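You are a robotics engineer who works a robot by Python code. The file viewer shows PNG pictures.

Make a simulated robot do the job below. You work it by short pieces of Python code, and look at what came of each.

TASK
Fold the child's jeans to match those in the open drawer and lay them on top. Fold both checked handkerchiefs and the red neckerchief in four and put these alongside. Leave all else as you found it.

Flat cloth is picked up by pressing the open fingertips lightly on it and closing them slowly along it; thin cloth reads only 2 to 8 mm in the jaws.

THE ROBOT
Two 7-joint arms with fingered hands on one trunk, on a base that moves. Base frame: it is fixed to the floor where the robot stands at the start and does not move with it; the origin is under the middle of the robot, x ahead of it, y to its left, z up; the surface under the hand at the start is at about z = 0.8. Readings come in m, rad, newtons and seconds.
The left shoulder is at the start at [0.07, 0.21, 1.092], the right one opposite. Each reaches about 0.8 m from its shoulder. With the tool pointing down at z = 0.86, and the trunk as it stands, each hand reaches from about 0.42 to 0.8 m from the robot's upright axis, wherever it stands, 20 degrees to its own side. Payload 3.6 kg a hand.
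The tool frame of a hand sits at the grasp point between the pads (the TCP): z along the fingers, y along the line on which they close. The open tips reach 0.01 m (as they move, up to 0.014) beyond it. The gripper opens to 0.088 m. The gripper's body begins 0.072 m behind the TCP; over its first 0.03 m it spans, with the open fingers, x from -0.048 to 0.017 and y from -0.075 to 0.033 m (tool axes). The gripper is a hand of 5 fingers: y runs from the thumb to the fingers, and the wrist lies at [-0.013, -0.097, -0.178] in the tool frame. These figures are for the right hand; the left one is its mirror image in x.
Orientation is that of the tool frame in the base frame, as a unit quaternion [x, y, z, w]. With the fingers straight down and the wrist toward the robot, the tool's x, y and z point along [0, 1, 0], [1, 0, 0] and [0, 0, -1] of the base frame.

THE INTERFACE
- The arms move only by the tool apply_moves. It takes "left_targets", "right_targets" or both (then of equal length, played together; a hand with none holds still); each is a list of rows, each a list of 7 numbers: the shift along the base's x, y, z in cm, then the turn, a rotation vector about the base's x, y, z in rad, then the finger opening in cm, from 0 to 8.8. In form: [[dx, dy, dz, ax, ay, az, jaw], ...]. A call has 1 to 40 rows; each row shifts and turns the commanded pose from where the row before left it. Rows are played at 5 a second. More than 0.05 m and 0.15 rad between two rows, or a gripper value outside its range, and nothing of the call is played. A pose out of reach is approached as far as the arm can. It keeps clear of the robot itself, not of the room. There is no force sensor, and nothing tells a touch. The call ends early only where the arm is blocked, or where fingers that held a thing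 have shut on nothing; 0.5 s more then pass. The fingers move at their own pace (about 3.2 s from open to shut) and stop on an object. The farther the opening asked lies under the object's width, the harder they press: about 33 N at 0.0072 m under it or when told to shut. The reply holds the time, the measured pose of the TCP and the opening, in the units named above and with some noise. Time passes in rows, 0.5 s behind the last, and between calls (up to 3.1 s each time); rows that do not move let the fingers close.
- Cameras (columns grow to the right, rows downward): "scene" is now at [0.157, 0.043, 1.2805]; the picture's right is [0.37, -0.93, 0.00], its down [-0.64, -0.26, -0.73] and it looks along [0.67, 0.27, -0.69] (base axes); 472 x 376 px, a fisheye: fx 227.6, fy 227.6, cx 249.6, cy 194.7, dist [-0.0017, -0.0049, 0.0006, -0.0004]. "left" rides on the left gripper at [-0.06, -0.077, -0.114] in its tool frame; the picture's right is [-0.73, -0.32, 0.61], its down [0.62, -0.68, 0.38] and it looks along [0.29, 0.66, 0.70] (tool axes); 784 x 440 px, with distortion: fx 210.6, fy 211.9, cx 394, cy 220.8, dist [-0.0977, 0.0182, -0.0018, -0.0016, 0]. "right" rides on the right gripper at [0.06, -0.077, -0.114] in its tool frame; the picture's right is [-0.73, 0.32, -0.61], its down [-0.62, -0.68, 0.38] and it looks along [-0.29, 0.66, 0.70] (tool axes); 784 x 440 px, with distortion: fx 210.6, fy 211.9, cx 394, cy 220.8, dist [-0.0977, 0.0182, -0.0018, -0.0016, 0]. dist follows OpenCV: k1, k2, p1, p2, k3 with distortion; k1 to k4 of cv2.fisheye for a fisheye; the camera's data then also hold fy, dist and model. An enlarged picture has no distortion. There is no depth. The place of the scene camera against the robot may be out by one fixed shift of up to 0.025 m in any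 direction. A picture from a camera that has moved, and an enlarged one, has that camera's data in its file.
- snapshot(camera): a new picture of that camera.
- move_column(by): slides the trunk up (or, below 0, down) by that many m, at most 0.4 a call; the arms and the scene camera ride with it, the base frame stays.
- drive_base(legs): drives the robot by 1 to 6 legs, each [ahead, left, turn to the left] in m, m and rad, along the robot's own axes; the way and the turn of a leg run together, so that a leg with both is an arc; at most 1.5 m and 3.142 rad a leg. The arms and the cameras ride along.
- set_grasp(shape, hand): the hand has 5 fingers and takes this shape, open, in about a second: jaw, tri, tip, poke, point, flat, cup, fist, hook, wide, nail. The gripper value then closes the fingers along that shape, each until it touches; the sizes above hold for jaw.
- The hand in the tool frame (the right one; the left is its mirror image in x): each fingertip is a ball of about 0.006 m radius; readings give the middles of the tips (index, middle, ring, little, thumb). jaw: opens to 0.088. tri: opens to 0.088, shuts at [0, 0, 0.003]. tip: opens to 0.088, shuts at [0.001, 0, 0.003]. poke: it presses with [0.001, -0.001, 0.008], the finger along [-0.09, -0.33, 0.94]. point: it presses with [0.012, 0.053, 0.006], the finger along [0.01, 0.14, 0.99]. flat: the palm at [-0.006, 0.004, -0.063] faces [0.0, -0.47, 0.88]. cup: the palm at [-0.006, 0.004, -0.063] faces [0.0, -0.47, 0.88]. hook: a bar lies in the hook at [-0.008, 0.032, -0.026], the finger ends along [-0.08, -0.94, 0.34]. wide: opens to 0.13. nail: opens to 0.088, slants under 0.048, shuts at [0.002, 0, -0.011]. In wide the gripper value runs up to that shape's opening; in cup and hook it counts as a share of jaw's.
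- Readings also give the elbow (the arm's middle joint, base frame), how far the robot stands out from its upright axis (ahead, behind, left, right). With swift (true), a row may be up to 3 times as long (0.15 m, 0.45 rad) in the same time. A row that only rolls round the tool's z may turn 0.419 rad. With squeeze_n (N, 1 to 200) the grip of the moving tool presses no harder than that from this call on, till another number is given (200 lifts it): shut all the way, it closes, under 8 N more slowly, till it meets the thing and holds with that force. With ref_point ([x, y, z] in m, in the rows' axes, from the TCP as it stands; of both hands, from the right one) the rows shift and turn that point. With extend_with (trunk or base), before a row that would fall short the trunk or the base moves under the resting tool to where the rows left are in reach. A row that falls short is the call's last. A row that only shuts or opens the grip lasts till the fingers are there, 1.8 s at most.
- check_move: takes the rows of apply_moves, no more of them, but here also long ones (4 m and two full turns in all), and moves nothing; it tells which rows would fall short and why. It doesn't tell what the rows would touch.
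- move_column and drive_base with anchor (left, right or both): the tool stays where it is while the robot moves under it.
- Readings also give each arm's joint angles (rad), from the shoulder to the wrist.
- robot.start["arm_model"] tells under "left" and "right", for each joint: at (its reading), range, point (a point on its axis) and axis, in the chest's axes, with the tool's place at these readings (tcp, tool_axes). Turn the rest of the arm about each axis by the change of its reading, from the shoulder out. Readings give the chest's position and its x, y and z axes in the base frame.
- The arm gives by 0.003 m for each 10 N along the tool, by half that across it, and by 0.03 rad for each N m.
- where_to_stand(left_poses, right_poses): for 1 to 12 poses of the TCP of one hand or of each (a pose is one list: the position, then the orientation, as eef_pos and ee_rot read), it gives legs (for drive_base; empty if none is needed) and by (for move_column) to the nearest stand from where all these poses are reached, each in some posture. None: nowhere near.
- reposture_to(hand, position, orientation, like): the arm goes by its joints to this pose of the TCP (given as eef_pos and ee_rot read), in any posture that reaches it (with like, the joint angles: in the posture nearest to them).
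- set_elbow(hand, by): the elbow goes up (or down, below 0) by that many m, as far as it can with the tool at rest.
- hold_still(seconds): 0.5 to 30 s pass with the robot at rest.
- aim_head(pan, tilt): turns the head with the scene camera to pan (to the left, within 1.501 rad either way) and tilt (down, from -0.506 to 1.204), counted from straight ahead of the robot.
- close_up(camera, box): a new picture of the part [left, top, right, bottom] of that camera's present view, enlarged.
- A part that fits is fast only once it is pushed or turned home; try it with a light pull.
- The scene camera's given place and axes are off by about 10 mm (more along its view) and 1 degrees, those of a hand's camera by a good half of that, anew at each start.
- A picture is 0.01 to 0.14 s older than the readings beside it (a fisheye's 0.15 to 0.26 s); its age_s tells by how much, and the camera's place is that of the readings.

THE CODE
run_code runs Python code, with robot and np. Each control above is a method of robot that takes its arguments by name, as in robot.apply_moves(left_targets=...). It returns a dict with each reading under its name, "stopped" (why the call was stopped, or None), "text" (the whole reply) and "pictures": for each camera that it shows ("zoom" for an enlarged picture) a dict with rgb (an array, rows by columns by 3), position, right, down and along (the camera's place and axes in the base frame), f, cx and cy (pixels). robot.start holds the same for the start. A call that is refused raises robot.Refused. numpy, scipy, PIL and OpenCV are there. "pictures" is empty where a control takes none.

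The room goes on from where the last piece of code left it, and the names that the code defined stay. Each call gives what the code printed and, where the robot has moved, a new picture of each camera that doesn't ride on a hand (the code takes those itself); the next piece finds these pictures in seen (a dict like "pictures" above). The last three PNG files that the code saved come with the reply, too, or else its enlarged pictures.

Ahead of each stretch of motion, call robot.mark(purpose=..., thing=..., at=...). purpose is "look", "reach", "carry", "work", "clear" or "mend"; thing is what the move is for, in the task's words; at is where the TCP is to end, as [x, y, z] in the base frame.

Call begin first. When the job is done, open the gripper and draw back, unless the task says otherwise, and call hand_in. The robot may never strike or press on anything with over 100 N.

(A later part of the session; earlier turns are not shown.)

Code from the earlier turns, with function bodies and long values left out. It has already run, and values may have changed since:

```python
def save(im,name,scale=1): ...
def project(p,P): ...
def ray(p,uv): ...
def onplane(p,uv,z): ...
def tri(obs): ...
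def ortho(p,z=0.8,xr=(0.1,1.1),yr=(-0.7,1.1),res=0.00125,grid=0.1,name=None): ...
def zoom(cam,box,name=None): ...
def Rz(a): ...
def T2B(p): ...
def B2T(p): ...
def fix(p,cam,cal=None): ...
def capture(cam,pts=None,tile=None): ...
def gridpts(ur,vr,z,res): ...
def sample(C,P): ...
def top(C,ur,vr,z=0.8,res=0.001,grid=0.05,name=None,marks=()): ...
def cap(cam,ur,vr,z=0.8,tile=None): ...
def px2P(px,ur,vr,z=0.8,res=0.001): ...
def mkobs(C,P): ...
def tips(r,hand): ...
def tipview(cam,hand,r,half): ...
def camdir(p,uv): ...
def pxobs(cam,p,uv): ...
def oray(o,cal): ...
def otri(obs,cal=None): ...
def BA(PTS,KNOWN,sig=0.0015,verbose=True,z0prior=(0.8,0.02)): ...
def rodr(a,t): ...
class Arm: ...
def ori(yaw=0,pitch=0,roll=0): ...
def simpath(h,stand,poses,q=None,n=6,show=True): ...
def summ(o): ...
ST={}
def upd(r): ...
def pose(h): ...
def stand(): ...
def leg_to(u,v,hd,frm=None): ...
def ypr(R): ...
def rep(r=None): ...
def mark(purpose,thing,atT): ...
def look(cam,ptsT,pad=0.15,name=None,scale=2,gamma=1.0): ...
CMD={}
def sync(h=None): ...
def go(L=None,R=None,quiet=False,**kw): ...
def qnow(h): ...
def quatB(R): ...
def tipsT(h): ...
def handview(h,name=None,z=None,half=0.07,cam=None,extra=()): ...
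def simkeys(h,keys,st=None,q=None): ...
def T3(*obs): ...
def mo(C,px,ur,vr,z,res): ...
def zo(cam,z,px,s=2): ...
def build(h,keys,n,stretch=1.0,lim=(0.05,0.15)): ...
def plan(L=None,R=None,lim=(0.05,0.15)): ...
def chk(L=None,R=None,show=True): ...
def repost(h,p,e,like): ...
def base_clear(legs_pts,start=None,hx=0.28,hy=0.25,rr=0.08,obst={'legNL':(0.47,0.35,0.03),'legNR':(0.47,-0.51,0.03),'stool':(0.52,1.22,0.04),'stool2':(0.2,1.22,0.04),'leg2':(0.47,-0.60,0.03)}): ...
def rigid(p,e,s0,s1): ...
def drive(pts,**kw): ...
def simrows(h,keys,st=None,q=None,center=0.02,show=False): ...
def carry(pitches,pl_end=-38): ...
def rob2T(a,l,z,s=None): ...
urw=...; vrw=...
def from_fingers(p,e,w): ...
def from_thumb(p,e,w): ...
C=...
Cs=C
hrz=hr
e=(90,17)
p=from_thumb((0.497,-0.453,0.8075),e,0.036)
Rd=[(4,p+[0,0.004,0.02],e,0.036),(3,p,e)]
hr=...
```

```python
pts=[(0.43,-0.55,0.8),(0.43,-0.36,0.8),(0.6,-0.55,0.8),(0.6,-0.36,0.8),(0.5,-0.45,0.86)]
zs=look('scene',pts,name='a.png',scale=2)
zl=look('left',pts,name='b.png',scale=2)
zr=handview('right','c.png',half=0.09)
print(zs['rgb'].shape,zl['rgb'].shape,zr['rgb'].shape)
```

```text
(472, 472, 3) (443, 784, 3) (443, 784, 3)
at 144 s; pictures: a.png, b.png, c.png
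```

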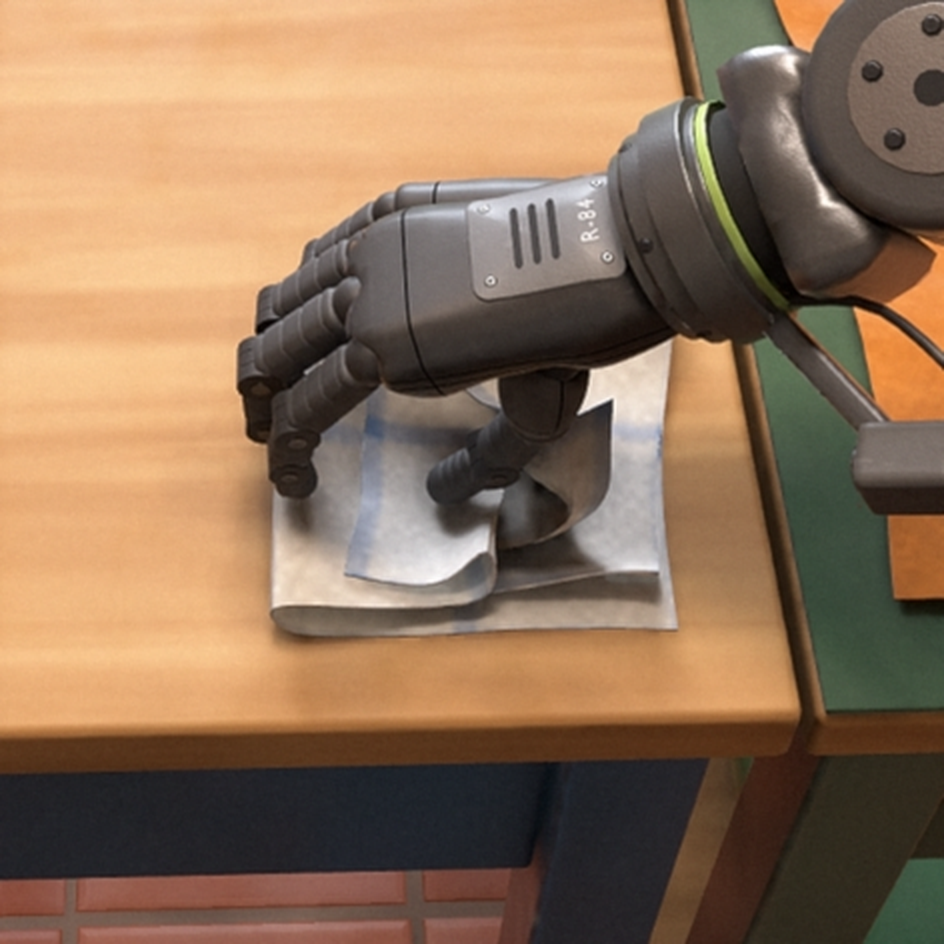

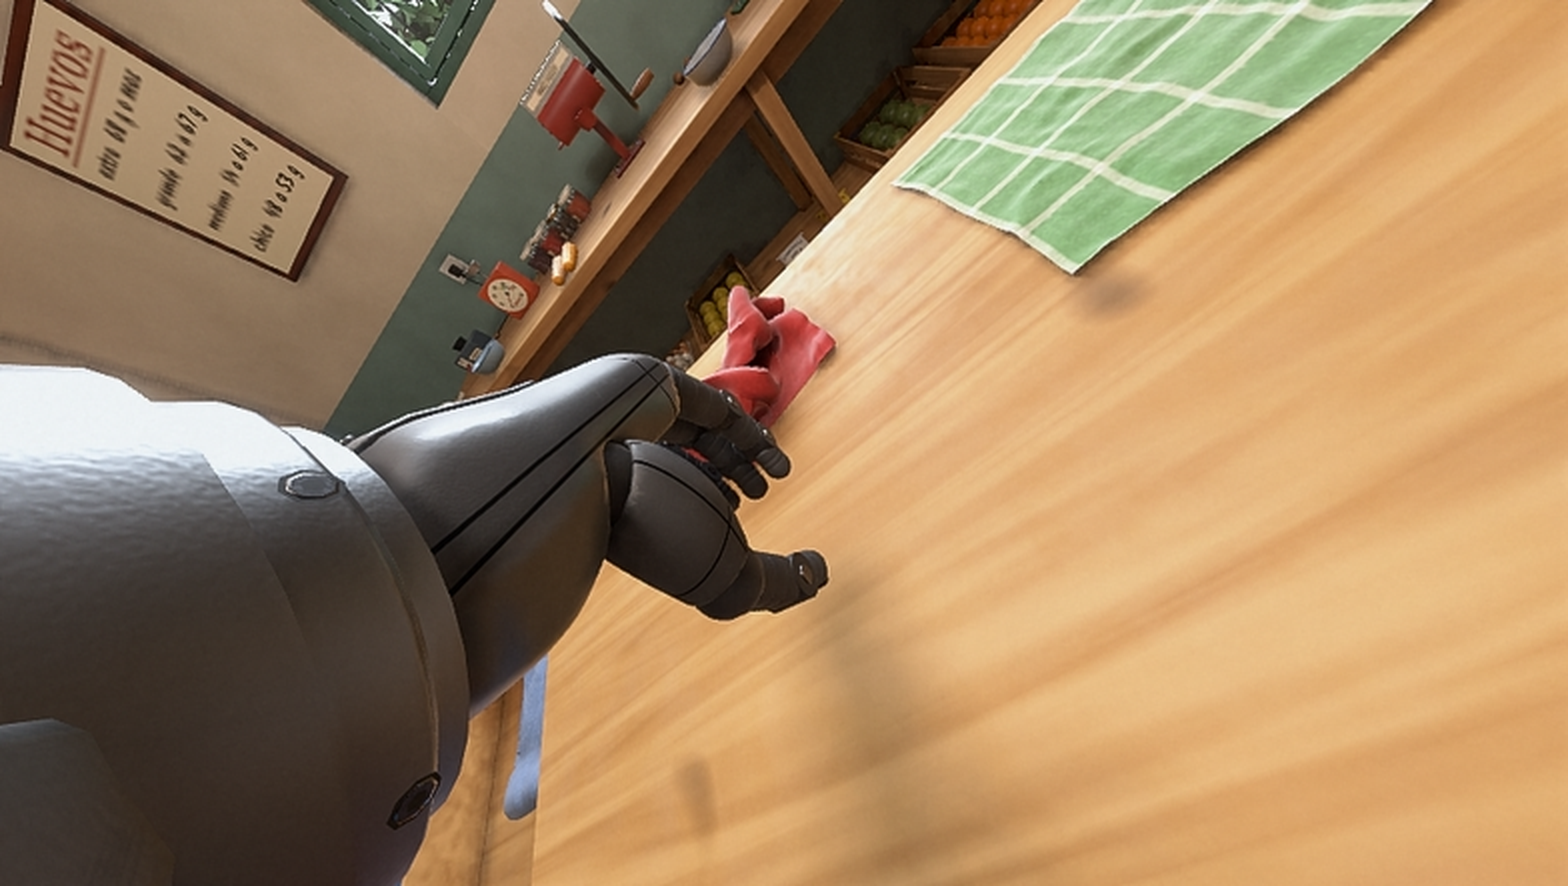

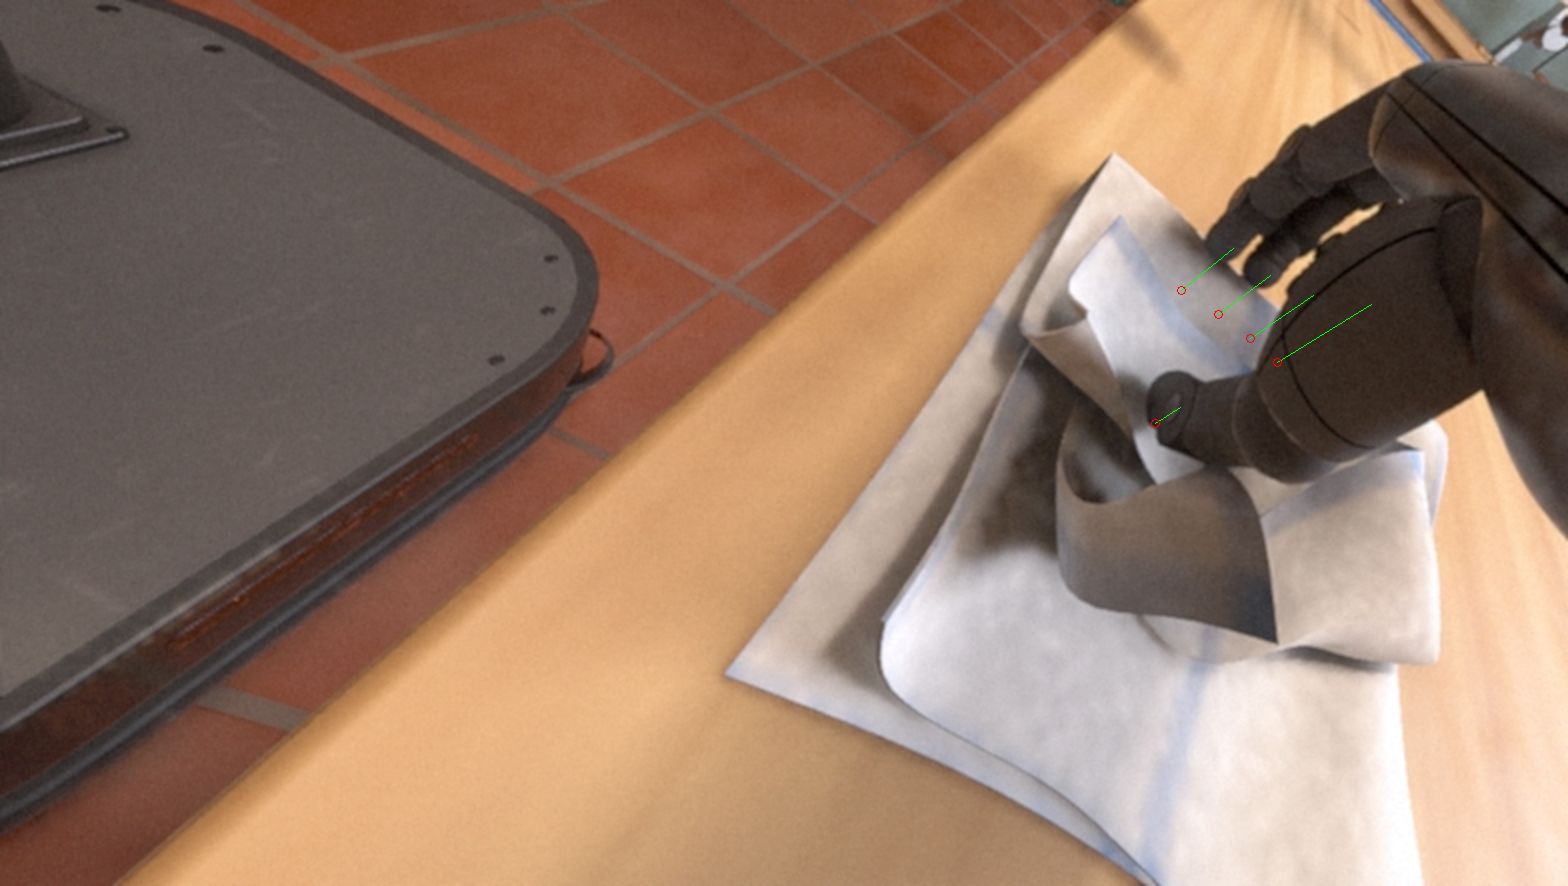

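```python
print(np.array(ST['right_fingertips']))
print(CMD['right'][0],CMD['right'][2])
th=CMD['right'][0]+CMD['right'][1]@np.array(ST['right_fingertips'][4]); print('thumb cmd',th)
th0=np.array([th[0],th[1],0.8080])
for pit in (3,4,5,6):
    p=from_thumb(th0,(90,pit),0.0356); R_=ori(90,pit)
    print(pit,p.round(4),(p+np.array(ST['right_fingertips'])@R_.T).round(4).tolist())
```

```text
[[ 0.0045  0.0223  0.0027]
 [-0.0096  0.0238  0.003 ]
 [-0.023   0.0251 -0.0006]
 [-0.0352  0.0273 -0.0111]
 [ 0.0001 -0.0229  0.0027]]
[ 0.497      -0.43063343  0.81642953] 0.036
thumb cmd [ 0.4969    -0.4517434  0.8071522]
3 [ 0.4969 -0.4281  0.8112] [[0.4924, -0.4057, 0.8097], [0.5065, -0.4042, 0.8095], [0.5199, -0.403, 0.8132], [0.5321, -0.4014, 0.8238], [0.4968, -0.4508, 0.8073]]
4 [ 0.4969 -0.4281  0.8117] [[0.4924, -0.4057, 0.8105], [0.5065, -0.4042, 0.8103], [0.5199, -0.4031, 0.814], [0.5321, -0.4017, 0.8246], [0.4968, -0.4508, 0.8074]]
5 [ 0.4969 -0.4282  0.8121] [[0.4924, -0.4058, 0.8113], [0.5065, -0.4042, 0.8112], [0.5199, -0.4033, 0.8149], [0.5321, -0.402, 0.8255], [0.4968, -0.4508, 0.8074]]
6 [ 0.4969 -0.4283  0.8125] [[0.4924, -0.4058, 0.8121], [0.5065, -0.4043, 0.812], [0.5199, -0.4034, 0.8157], [0.5321, -0.4023, 0.8264], [0.4968, -0.4508, 0.8074]]
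at 144 s; pictures: none, as the robot has not moved
```

```python
th0=np.array([0.4965,-0.4517,0.8082])
mark('mend','white checked handkerchief',from_thumb(th0,(90,5),0.016))
K=[(3,from_thumb(th0,(90,5),0.029),(90,5),0.029),(4,from_thumb(th0,(90,5),0.016),(90,5),0.016)]
if chk(R=K):
    go(R=K,squeeze_n=6)
print(tipsT('right').round(4))
zs=look('scene',pts,name='a.png',scale=2)
zr=handview('right','c.png',half=0.06)
```

```text
check (7 rows): every row is in reach
right dev mm [-2.1  0.8  0.8] deg [-0. -0. -0.]
left [ 0.6393 -0.0805  0.9485] [ 0.1  0.2 -0.1] w 0.0354 q [ 1.4   1.06 -1.5   1.58  1.11 -0.95  0.66] elbow [0.27 0.05 1.15]
right [ 0.4944 -0.4371  0.8122] [90.  5. -0.] w 0.0166 q [ 1.18  0.61 -1.65  1.6   1.78 -0.7  -0.85] elbow [ 0.34 -0.78  1.07]
stand [ 0.027 -0.415 -0.115  1.178] t 146.3
[[ 0.4895 -0.4243  0.8099]
 [ 0.5031 -0.4231  0.81  ]
 [ 0.5169 -0.4259  0.8134]
 [ 0.5294 -0.4261  0.8235]
 [ 0.4941 -0.4456  0.8097]]
at 147 s; pictures: scene, a.png, c.png
```

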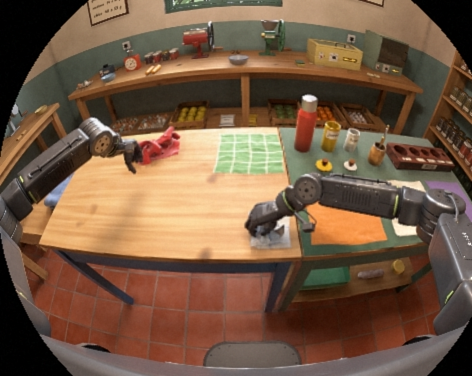

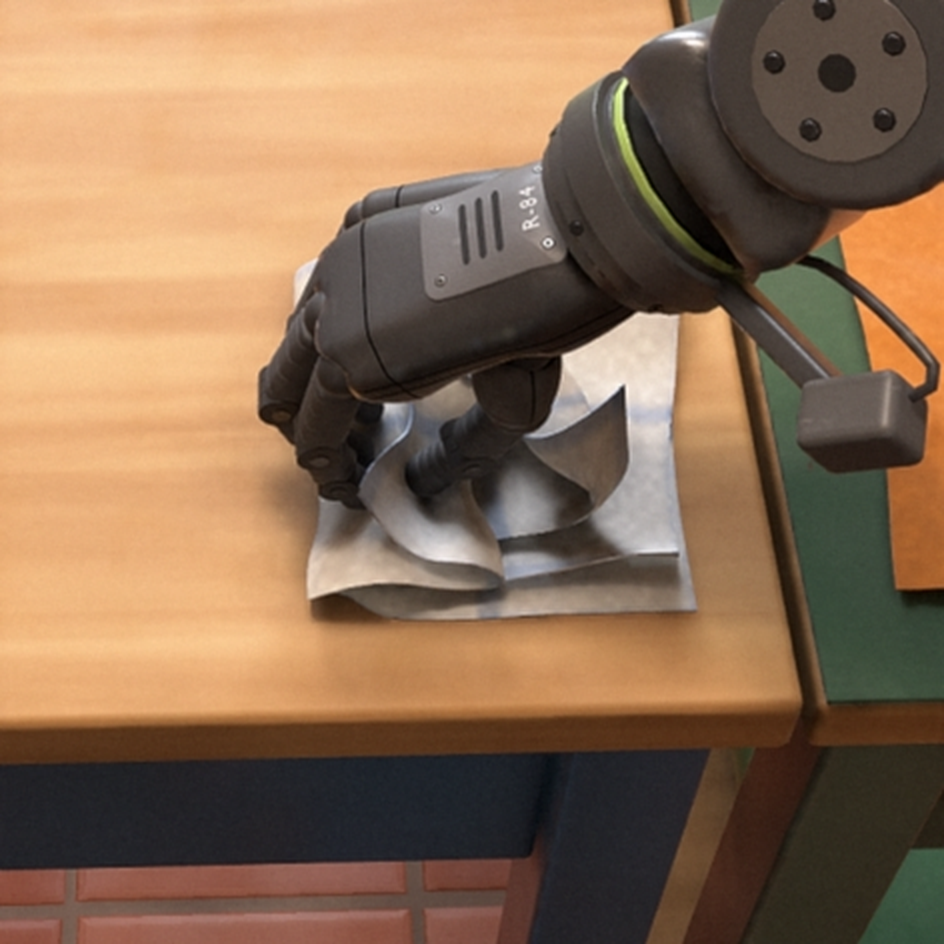

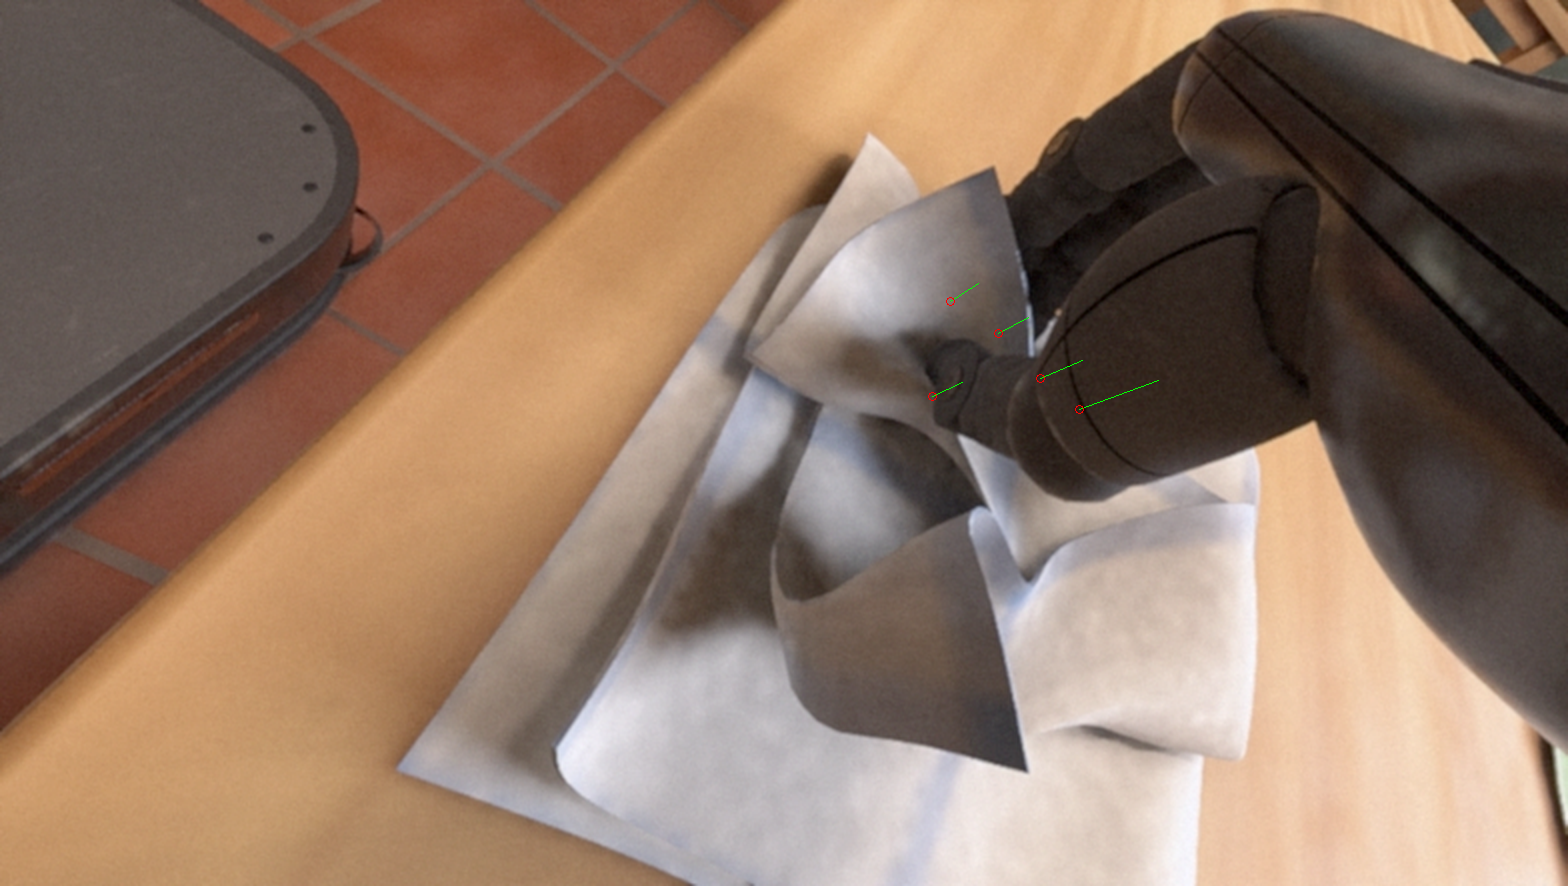

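```python
KR=[(3,(0.4960,-0.4420,0.8165),(90,5),0.0),(3,None,None,0.0),
    (3,(0.496,-0.458,0.830),(90,13),0.0),(4,(0.496,-0.486,0.829),(90,28),0.0)]
KL=[(7,(0.56,-0.25,0.91),(-50,20),0.02),(6,(0.505,-0.365,0.855),(-90,35),0.0)]
KL2=[(4,(0.505,-0.405,0.822),(-90,35),0.0),(2,(0.505,-0.408,0.812),(-90,35),0.0)]
simrows('right',KR); simrows('left',KL+KL2,show=True)
chk(L=KL+KL2,R=KR)
for e in [(-90,35),(-90,25),(-90,15)]:
    R_=ori(*e); 
    tips=np.array([[-0.005,0.006,0.003],[0.009,0.006,0.003],[0.023,0.006,0],[0.036,0.008,-0.01],[0,-0.007,0.003]])
    print(e,(tips@R_.T).round(4).tolist())
```

```text
right err 0.000 margin 0.58 j6 q6 -0.83..-0.71 q2max 0.76 elbow zmin 1.02 end [ 0.84  0.76 -1.25  1.49  2.27 -0.83 -1.5 ] [ 0.28 -0.82  1.02]
left err 0.000 margin 0.51 j5 q6 -0.90..-0.32 q2max 1.12 elbow zmin 0.98 end [ 0.74  0.56 -1.14  1.34  2.27 -0.84 -1.6 ] [ 0.29 -0.06  0.98]
[[ 1.39  1.06 -1.5   1.59  1.12 -0.9   0.6 ]
 [ 1.37  1.08 -1.5   1.66  1.1  -0.83  0.57]
 [ 1.34  1.1  -1.51  1.73  1.1  -0.75  0.52]
 [ 1.31  1.12 -1.51  1.79  1.1  -0.66  0.45]
 [ 1.29  1.12 -1.53  1.83  1.14 -0.56  0.34]
 [ 1.27  1.12 -1.55  1.85  1.22 -0.46  0.19]
 [ 1.26  1.1  -1.58  1.85  1.39 -0.37 -0.04]
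 [ 1.23  1.08 -1.59  1.84  1.64 -0.32 -0.36]
 [ 1.12  1.05 -1.49  1.8   1.95 -0.36 -0.76]
 [ 0.99  1.   -1.34  1.75  2.15 -0.47 -1.07]
 [ 0.89  0.93 -1.25  1.67  2.27 -0.6  -1.29]
 [ 0.84  0.85 -1.19  1.6   2.33 -0.73 -1.42]
 [ 0.82  0.79 -1.17  1.53  2.35 -0.82 -1.51]
 [ 0.81  0.73 -1.16  1.48  2.35 -0.87 -1.55]
 [ 0.8   0.7  -1.16  1.45  2.34 -0.86 -1.55]
 [ 0.79  0.66 -1.17  1.43  2.32 -0.84 -1.56]
 [ 0.78  0.63 -1.17  1.41  2.3  -0.84 -1.56]
 [ 0.77  0.6  -1.16  1.39  2.29 -0.83 -1.57]
 [ 0.75  0.58 -1.16  1.37  2.28 -0.83 -1.58]
 [ 0.74  0.57 -1.15  1.35  2.28 -0.84 -1.59]
 [ 0.74  0.56 -1.14  1.34  2.27 -0.84 -1.6 ]]
check (21 rows): every row is in reach
(-90, 35) [[-0.005, -0.0066, 0.001], [0.009, -0.0066, 0.001], [0.023, -0.0049, 0.0034], [0.036, -0.0008, 0.0128], [-0.0, 0.004, -0.0065]]
(-90, 25) [[-0.005, -0.0067, -0.0002], [0.009, -0.0067, -0.0002], [0.023, -0.0054, 0.0025], [0.036, -0.003, 0.0124], [-0.0, 0.0051, -0.0057]]
(-90, 15) [[-0.005, -0.0066, -0.0013], [0.009, -0.0066, -0.0013], [0.023, -0.0058, 0.0016], [0.036, -0.0051, 0.0117], [-0.0, 0.006, -0.0047]]
at 147 s; pictures: scene
```

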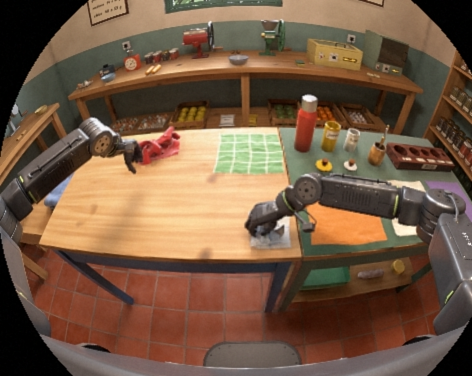

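```python
mark('mend','white checked handkerchief',(0.496,-0.486,0.829))
go(L=KL,R=KR,squeeze_n=6)
zs=look('scene',pts,name='a.png',scale=2)
zl=handview('left','b.png',half=0.12)
zr=handview('right','c.png',half=0.09)
```

```text
left dev mm [-0.8 -1.1 -1.1] deg [-0.1  0.3 -0.1]
right dev mm [-1.8 -0.9  0.2] deg [ 0.2  0.1 -0. ]
left [ 0.5042 -0.3661  0.8539] [-89.9  35.1  -0.4] w 0.0 q [ 0.82  0.74 -1.2   1.5   2.37 -0.83 -1.56] elbow [ 0.29 -0.02  1.02]
right [ 0.4942 -0.4869  0.8292] [89.9 28.2  0.1] w 0.0096 q [ 0.86  0.78 -1.3   1.52  2.31 -0.81 -1.53] elbow [ 0.28 -0.82  1.03]
stand [ 0.027 -0.415 -0.115  1.178] t 150.8
at 151 s; pictures: scene, a.png, b.png, c.png
```

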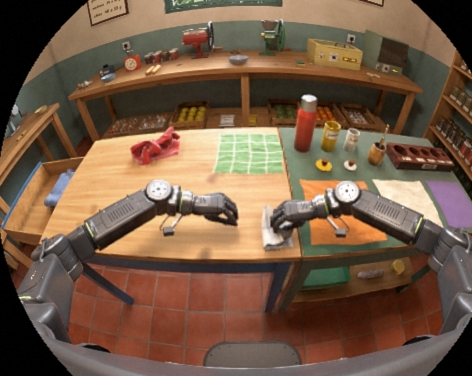

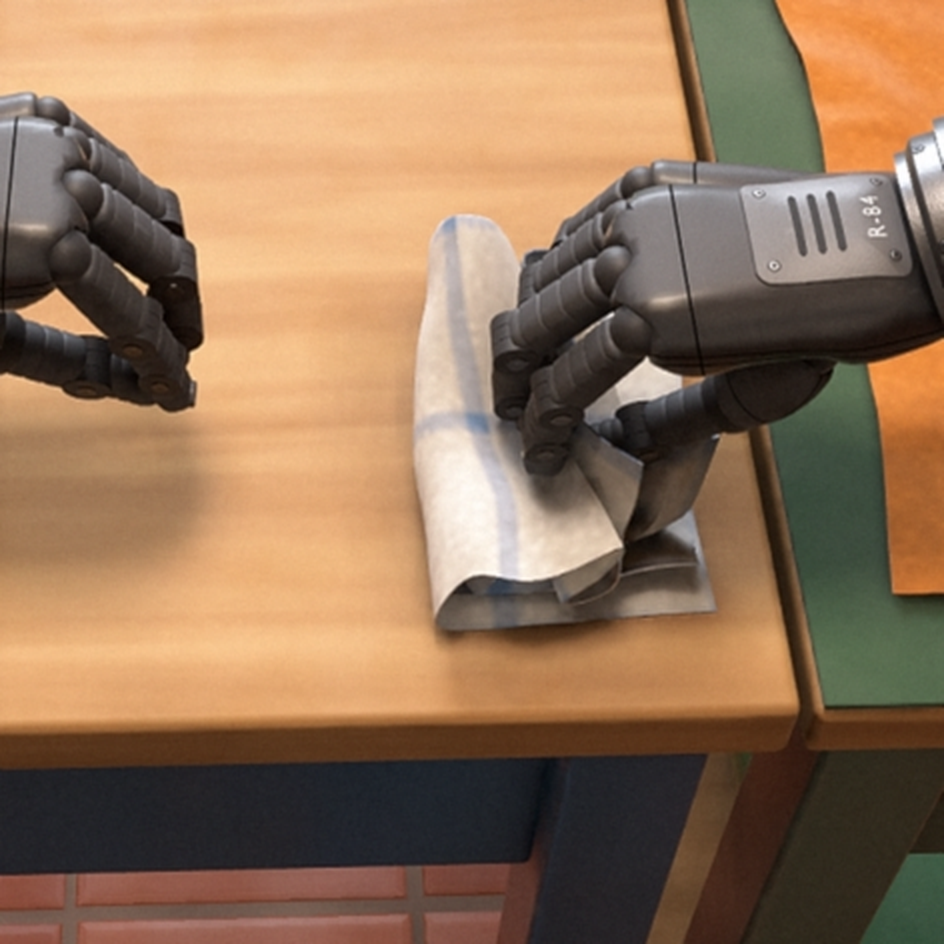

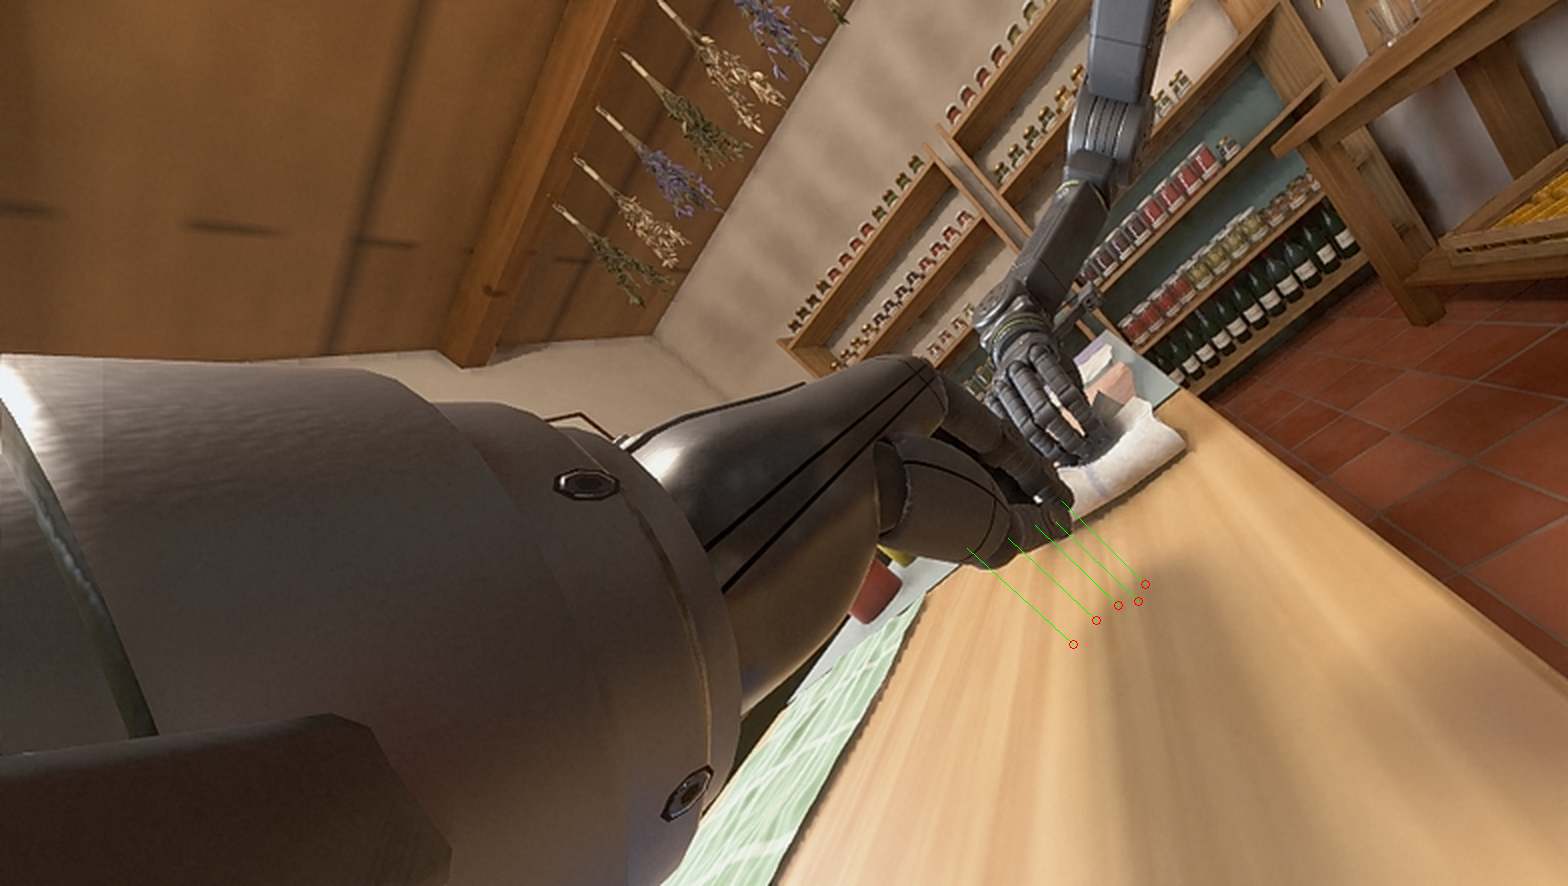

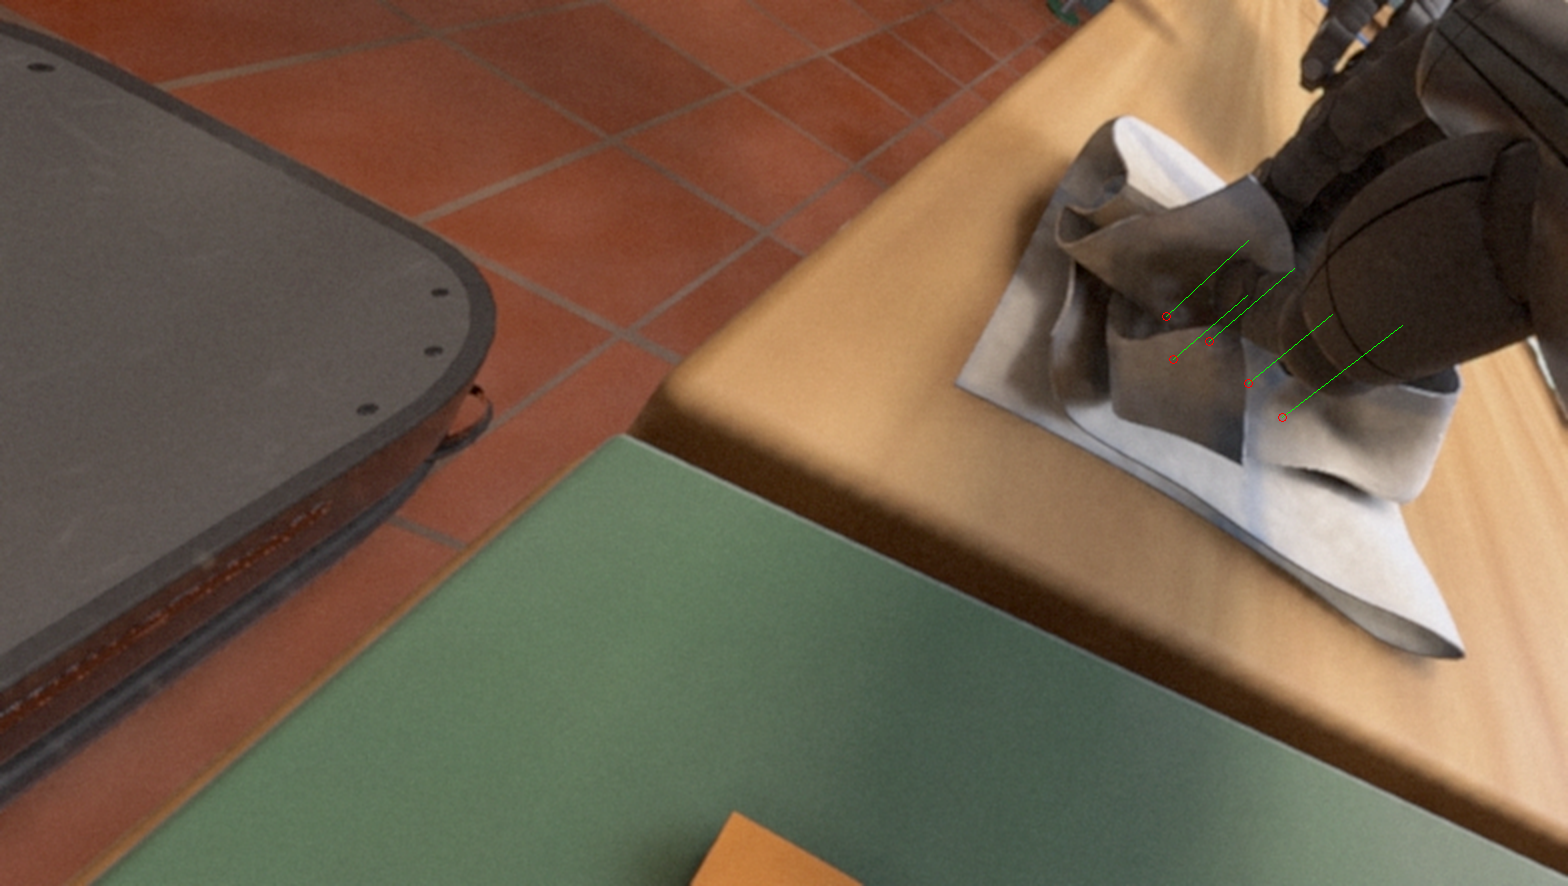

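```python
P2=[(0.445,-0.535,0.8),(0.445,-0.43,0.8),(0.585,-0.535,0.8),(0.585,-0.43,0.83),(0.5,-0.49,0.85)]
zs=look('scene',P2,pad=0.02,name='a.png',scale=2,gamma=0.8)
zr=look('right',P2,pad=0.02,name='c.png',scale=2,gamma=0.7)
zl=look('left',P2,pad=0.05,name='b.png',scale=2,gamma=0.8)
print(tipsT('right').round(4))
```

```text
[[ 0.4892 -0.4796  0.8311]
 [ 0.5033 -0.4779  0.8318]
 [ 0.5172 -0.4826  0.8309]
 [ 0.5293 -0.4862  0.8418]
 [ 0.494  -0.4912  0.826 ]]
at 151 s; pictures: a.png, c.png, b.png
```

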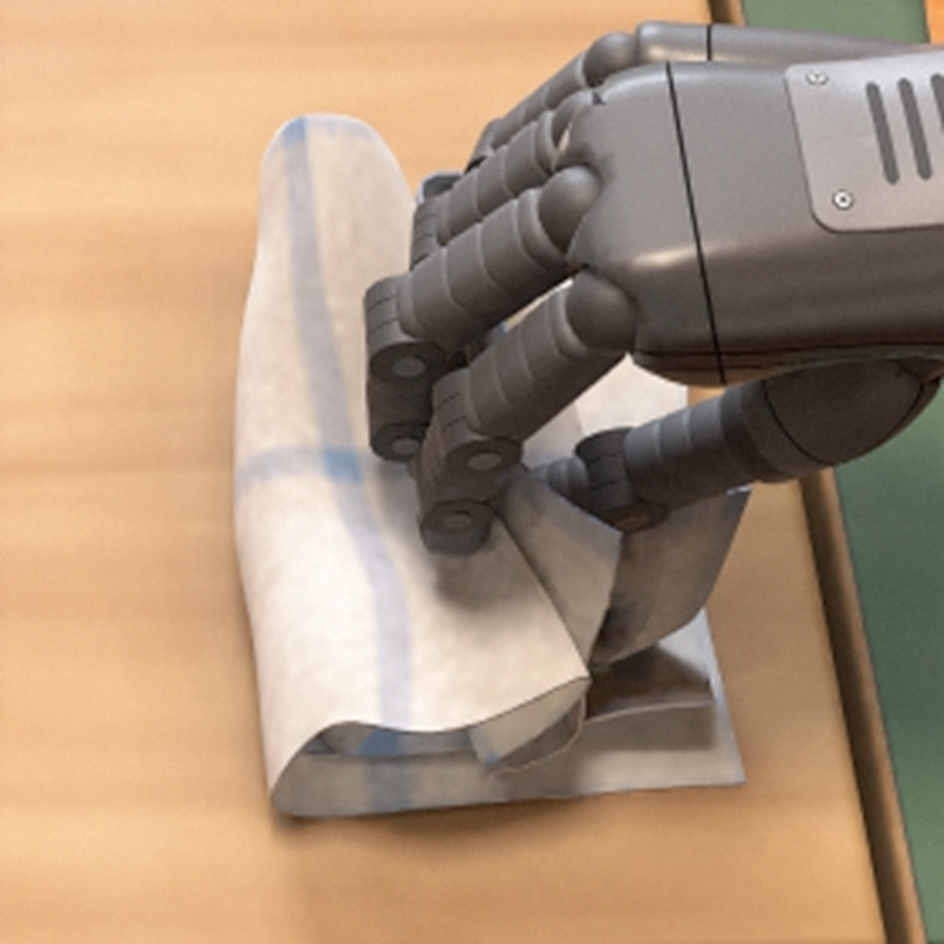

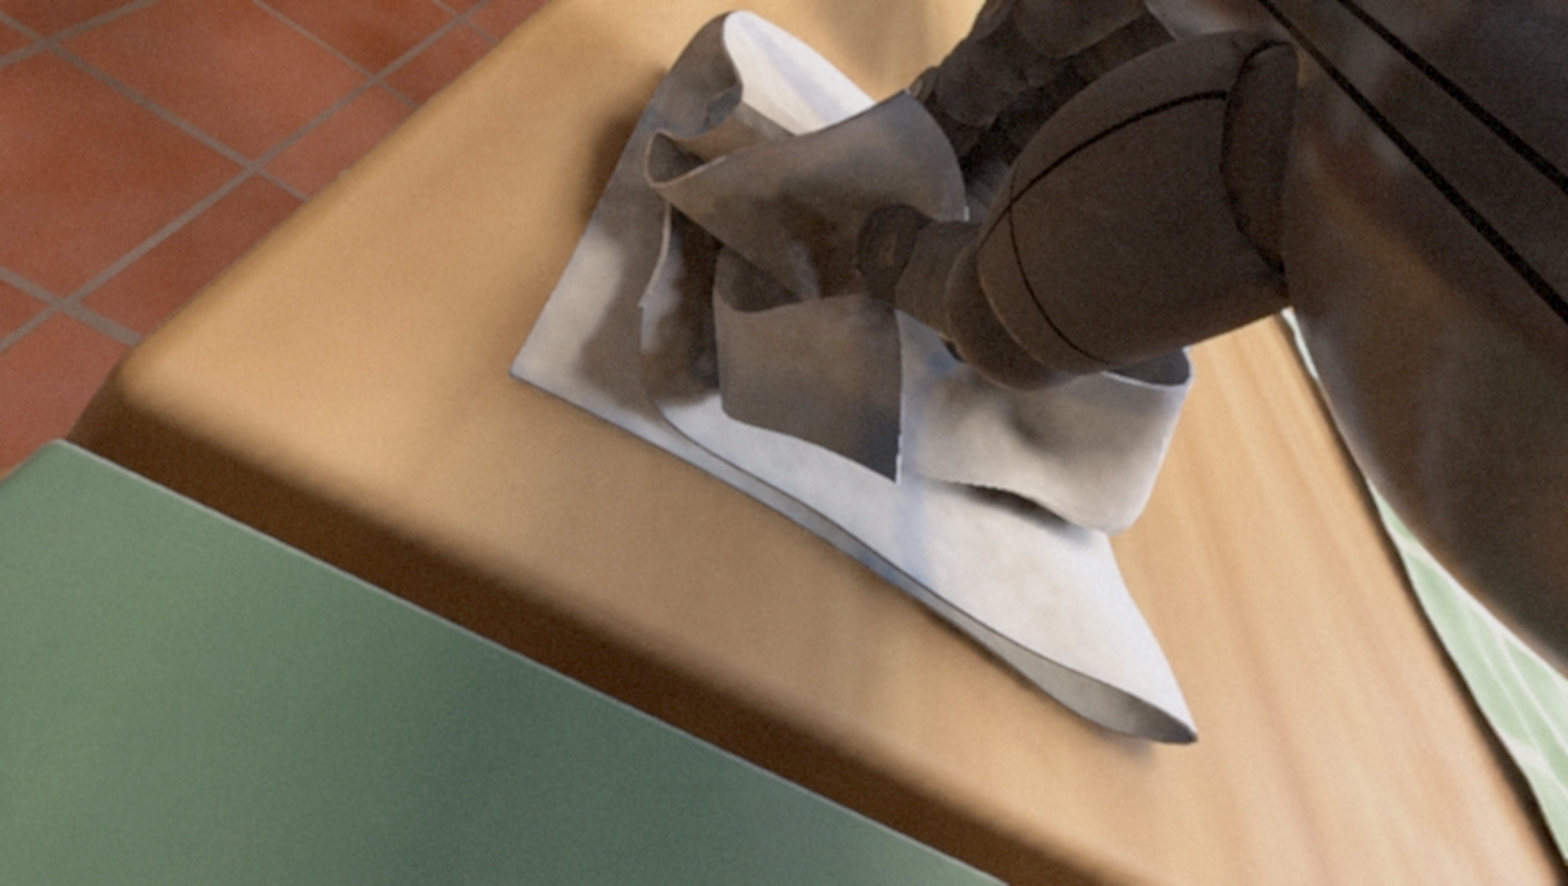

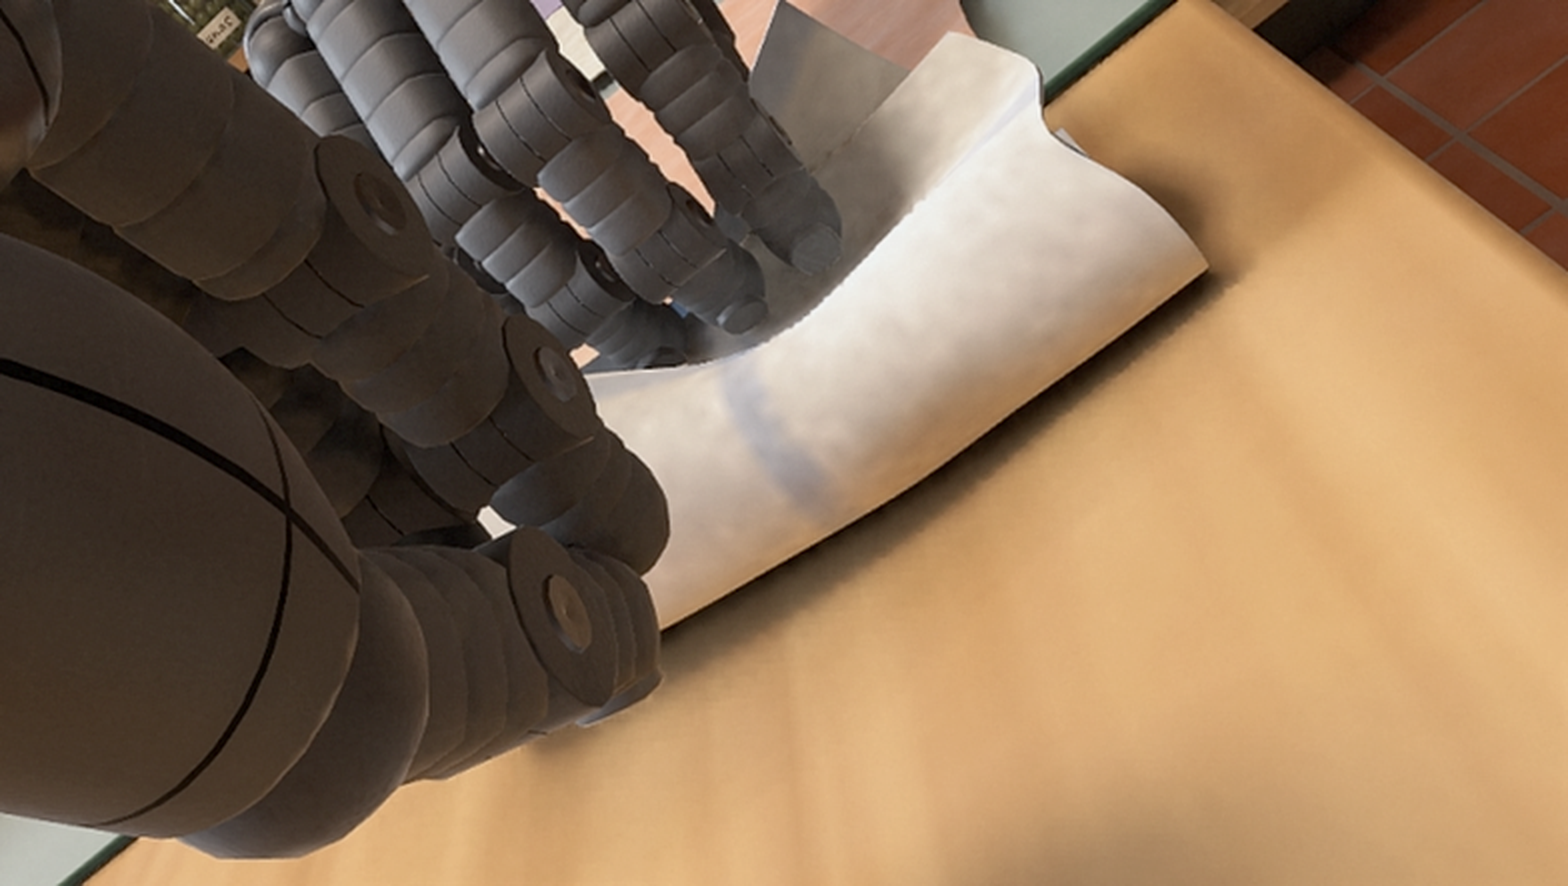

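```python
print(T3(zo('scene',zs,(620,535)),zo('right',zr,(910,92))),T3(zo('scene',zs,(750,487)),zo('right',zr,(897,480))),T3(zo('scene',zs,(745,782)),zo('right',zr,(512,372))))
print(T3(zo('scene',zs,(272,800)),zo('left',zl,(1208,268))))
KR=[(4,(0.496,-0.506,0.828),(90,35),0.0)]
KL=[(4,(0.496,-0.445,0.848),(-90,36),0.0),(3,(0.496,-0.455,0.822),(-90,36),0.0),(2,(0.496,-0.455,0.8135),(-90,36),0.0)]
KR2=[(8,(0.496,-0.56,0.83),(90,35),0.0)]
simrows('right',KR+KR2); simrows('left',KL)
print(chk(L=KL,R=KR))
```

```text
(array([ 0.472, -0.502,  0.853]), array([0.7, 0.7])) (array([ 0.498, -0.531,  0.824]), array([1.2, 1.2])) (array([ 0.454, -0.527,  0.802]), array([0.5, 0.5]))
(array([ 0.451, -0.446,  0.804]), array([0.9, 0.9]))
right err 0.000 margin 0.34 j6 q6 -1.07..-0.84 q2max 0.83 elbow zmin 1.01 end [ 0.69  0.83 -1.04  1.36  2.42 -1.07 -1.72] [ 0.25 -0.84  1.01]
left err 0.000 margin 0.51 j5 q6 -0.82..-0.72 q2max 0.69 elbow zmin 0.98 end [ 0.75  0.49 -1.19  1.35  2.24 -0.75 -1.56] [ 0.3  -0.09  0.98]
check (9 rows): every row is in reach
True
at 151 s; pictures: scene
```

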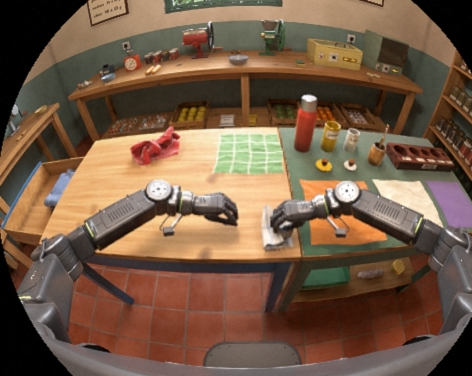

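```python
p,R_=pose('right')
for nm,a,b in [('mid PIP',(403,365),(575,110)),('mid DIP',(403,443),(695,232)),('idx PIP',(483,458),None),('idx DIP',(457,520),(775,140))]:
    if b is None: continue
    X,e=T3(zo('scene',zs,a),zo('left',zl,b)); t=R_.T@(X-p)
    print(nm,X,e,t.round(4),[ (pt,(ori(90,pt)@t)[1].round(4)) for pt in (28,35,42,48)])
for pt in (35,42,48):
    Rr=ori(90,pt); print(pt,'cam',(Rr@np.array([0.06,-0.077,-0.114])).round(3),'thumb base',(Rr@np.array([0,-0.057,-0.06])).round(3),(Rr@np.array([0,-0.075,-0.09])).round(3),'wrist',(Rr@np.array([-0.013,-0.097,-0.178])).round(3))
```

```text
mid PIP [ 0.499 -0.468  0.866] [0.3 0.3] [-0.0047  0.0341 -0.0235] [(28, np.float64(0.019)), (35, np.float64(0.0144)), (42, np.float64(0.0096)), (48, np.float64(0.0053))]
mid DIP [ 0.499 -0.47   0.842] [0.1 0.1] [-0.0048  0.021  -0.0033] [(28, np.float64(0.017)), (35, np.float64(0.0153)), (42, np.float64(0.0134)), (48, np.float64(0.0116))]
idx DIP [ 0.483 -0.478  0.842] [0.3 0.3] [ 0.0112  0.0139 -0.0071] [(28, np.float64(0.0089)), (35, np.float64(0.0073)), (42, np.float64(0.0056)), (48, np.float64(0.004))]
35 cam [-0.06  -0.128  0.049] thumb base [-0.    -0.081  0.016] [-0.    -0.113  0.031] wrist [ 0.013 -0.182  0.09 ]
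42 cam [-0.06  -0.134  0.033] thumb base [-0.    -0.083  0.006] [-0.    -0.116  0.017] wrist [ 0.013 -0.191  0.067]
48 cam [-0.06  -0.136  0.019] thumb base [-0.    -0.083 -0.002] [-0.    -0.117  0.004] wrist [ 0.013 -0.197  0.047]
at 151 s; pictures: none, as the robot has not moved
```

```python
KR=[(4,(0.496,-0.502,0.827),(90,35),0.0)]
KL=[(4,(0.494,-0.447,0.848),(-90,36),0.0),(3,(0.494,-0.4555,0.825),(-90,36),0.0),(3,(0.494,-0.4555,0.8135),(-90,36),0.0)]
mark('mend','white checked handkerchief',(0.494,-0.4555,0.8135))
if chk(L=KL,R=KR): go(L=KL,R=KR)
print(tipsT('left').round(4))
zs=look('scene',pts,pad=0.02,name='a.png',scale=2,gamma=0.8)
zl=look('left',P2,pad=0.05,name='b.png',scale=2,gamma=0.8)
zr=look('right',P2,pad=0.02,name='c.png',scale=2,gamma=0.7)
```

```text
check (10 rows): every row is in reach
left dev mm [-1.2 -1.1 -0.5] deg [ 0.1  0.3 -0.1]
right dev mm [-1.5 -0.3 -0.7] deg [0.2 0.1 0.1]
left [ 0.4928 -0.4566  0.813 ] [-89.9  35.9  -0.3] w 0.0 q [ 0.77  0.51 -1.25  1.39  2.29 -0.7  -1.56] elbow [ 0.3  -0.08  0.98]
right [ 0.4945 -0.5023  0.8263] [90.  35.2  0.2] w 0.0096 q [ 0.76  0.78 -1.18  1.43  2.44 -0.92 -1.7 ] elbow [ 0.26 -0.82  1.01]
stand [ 0.027 -0.415 -0.115  1.177] t 153.8
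[[ 0.4881 -0.4629  0.8125]
 [ 0.5026 -0.46    0.8103]
 [ 0.5162 -0.4556  0.8117]
 [ 0.5292 -0.4517  0.8208]
 [ 0.4941 -0.457   0.8105]]
at 154 s; pictures: scene, a.png, b.png, c.png
```

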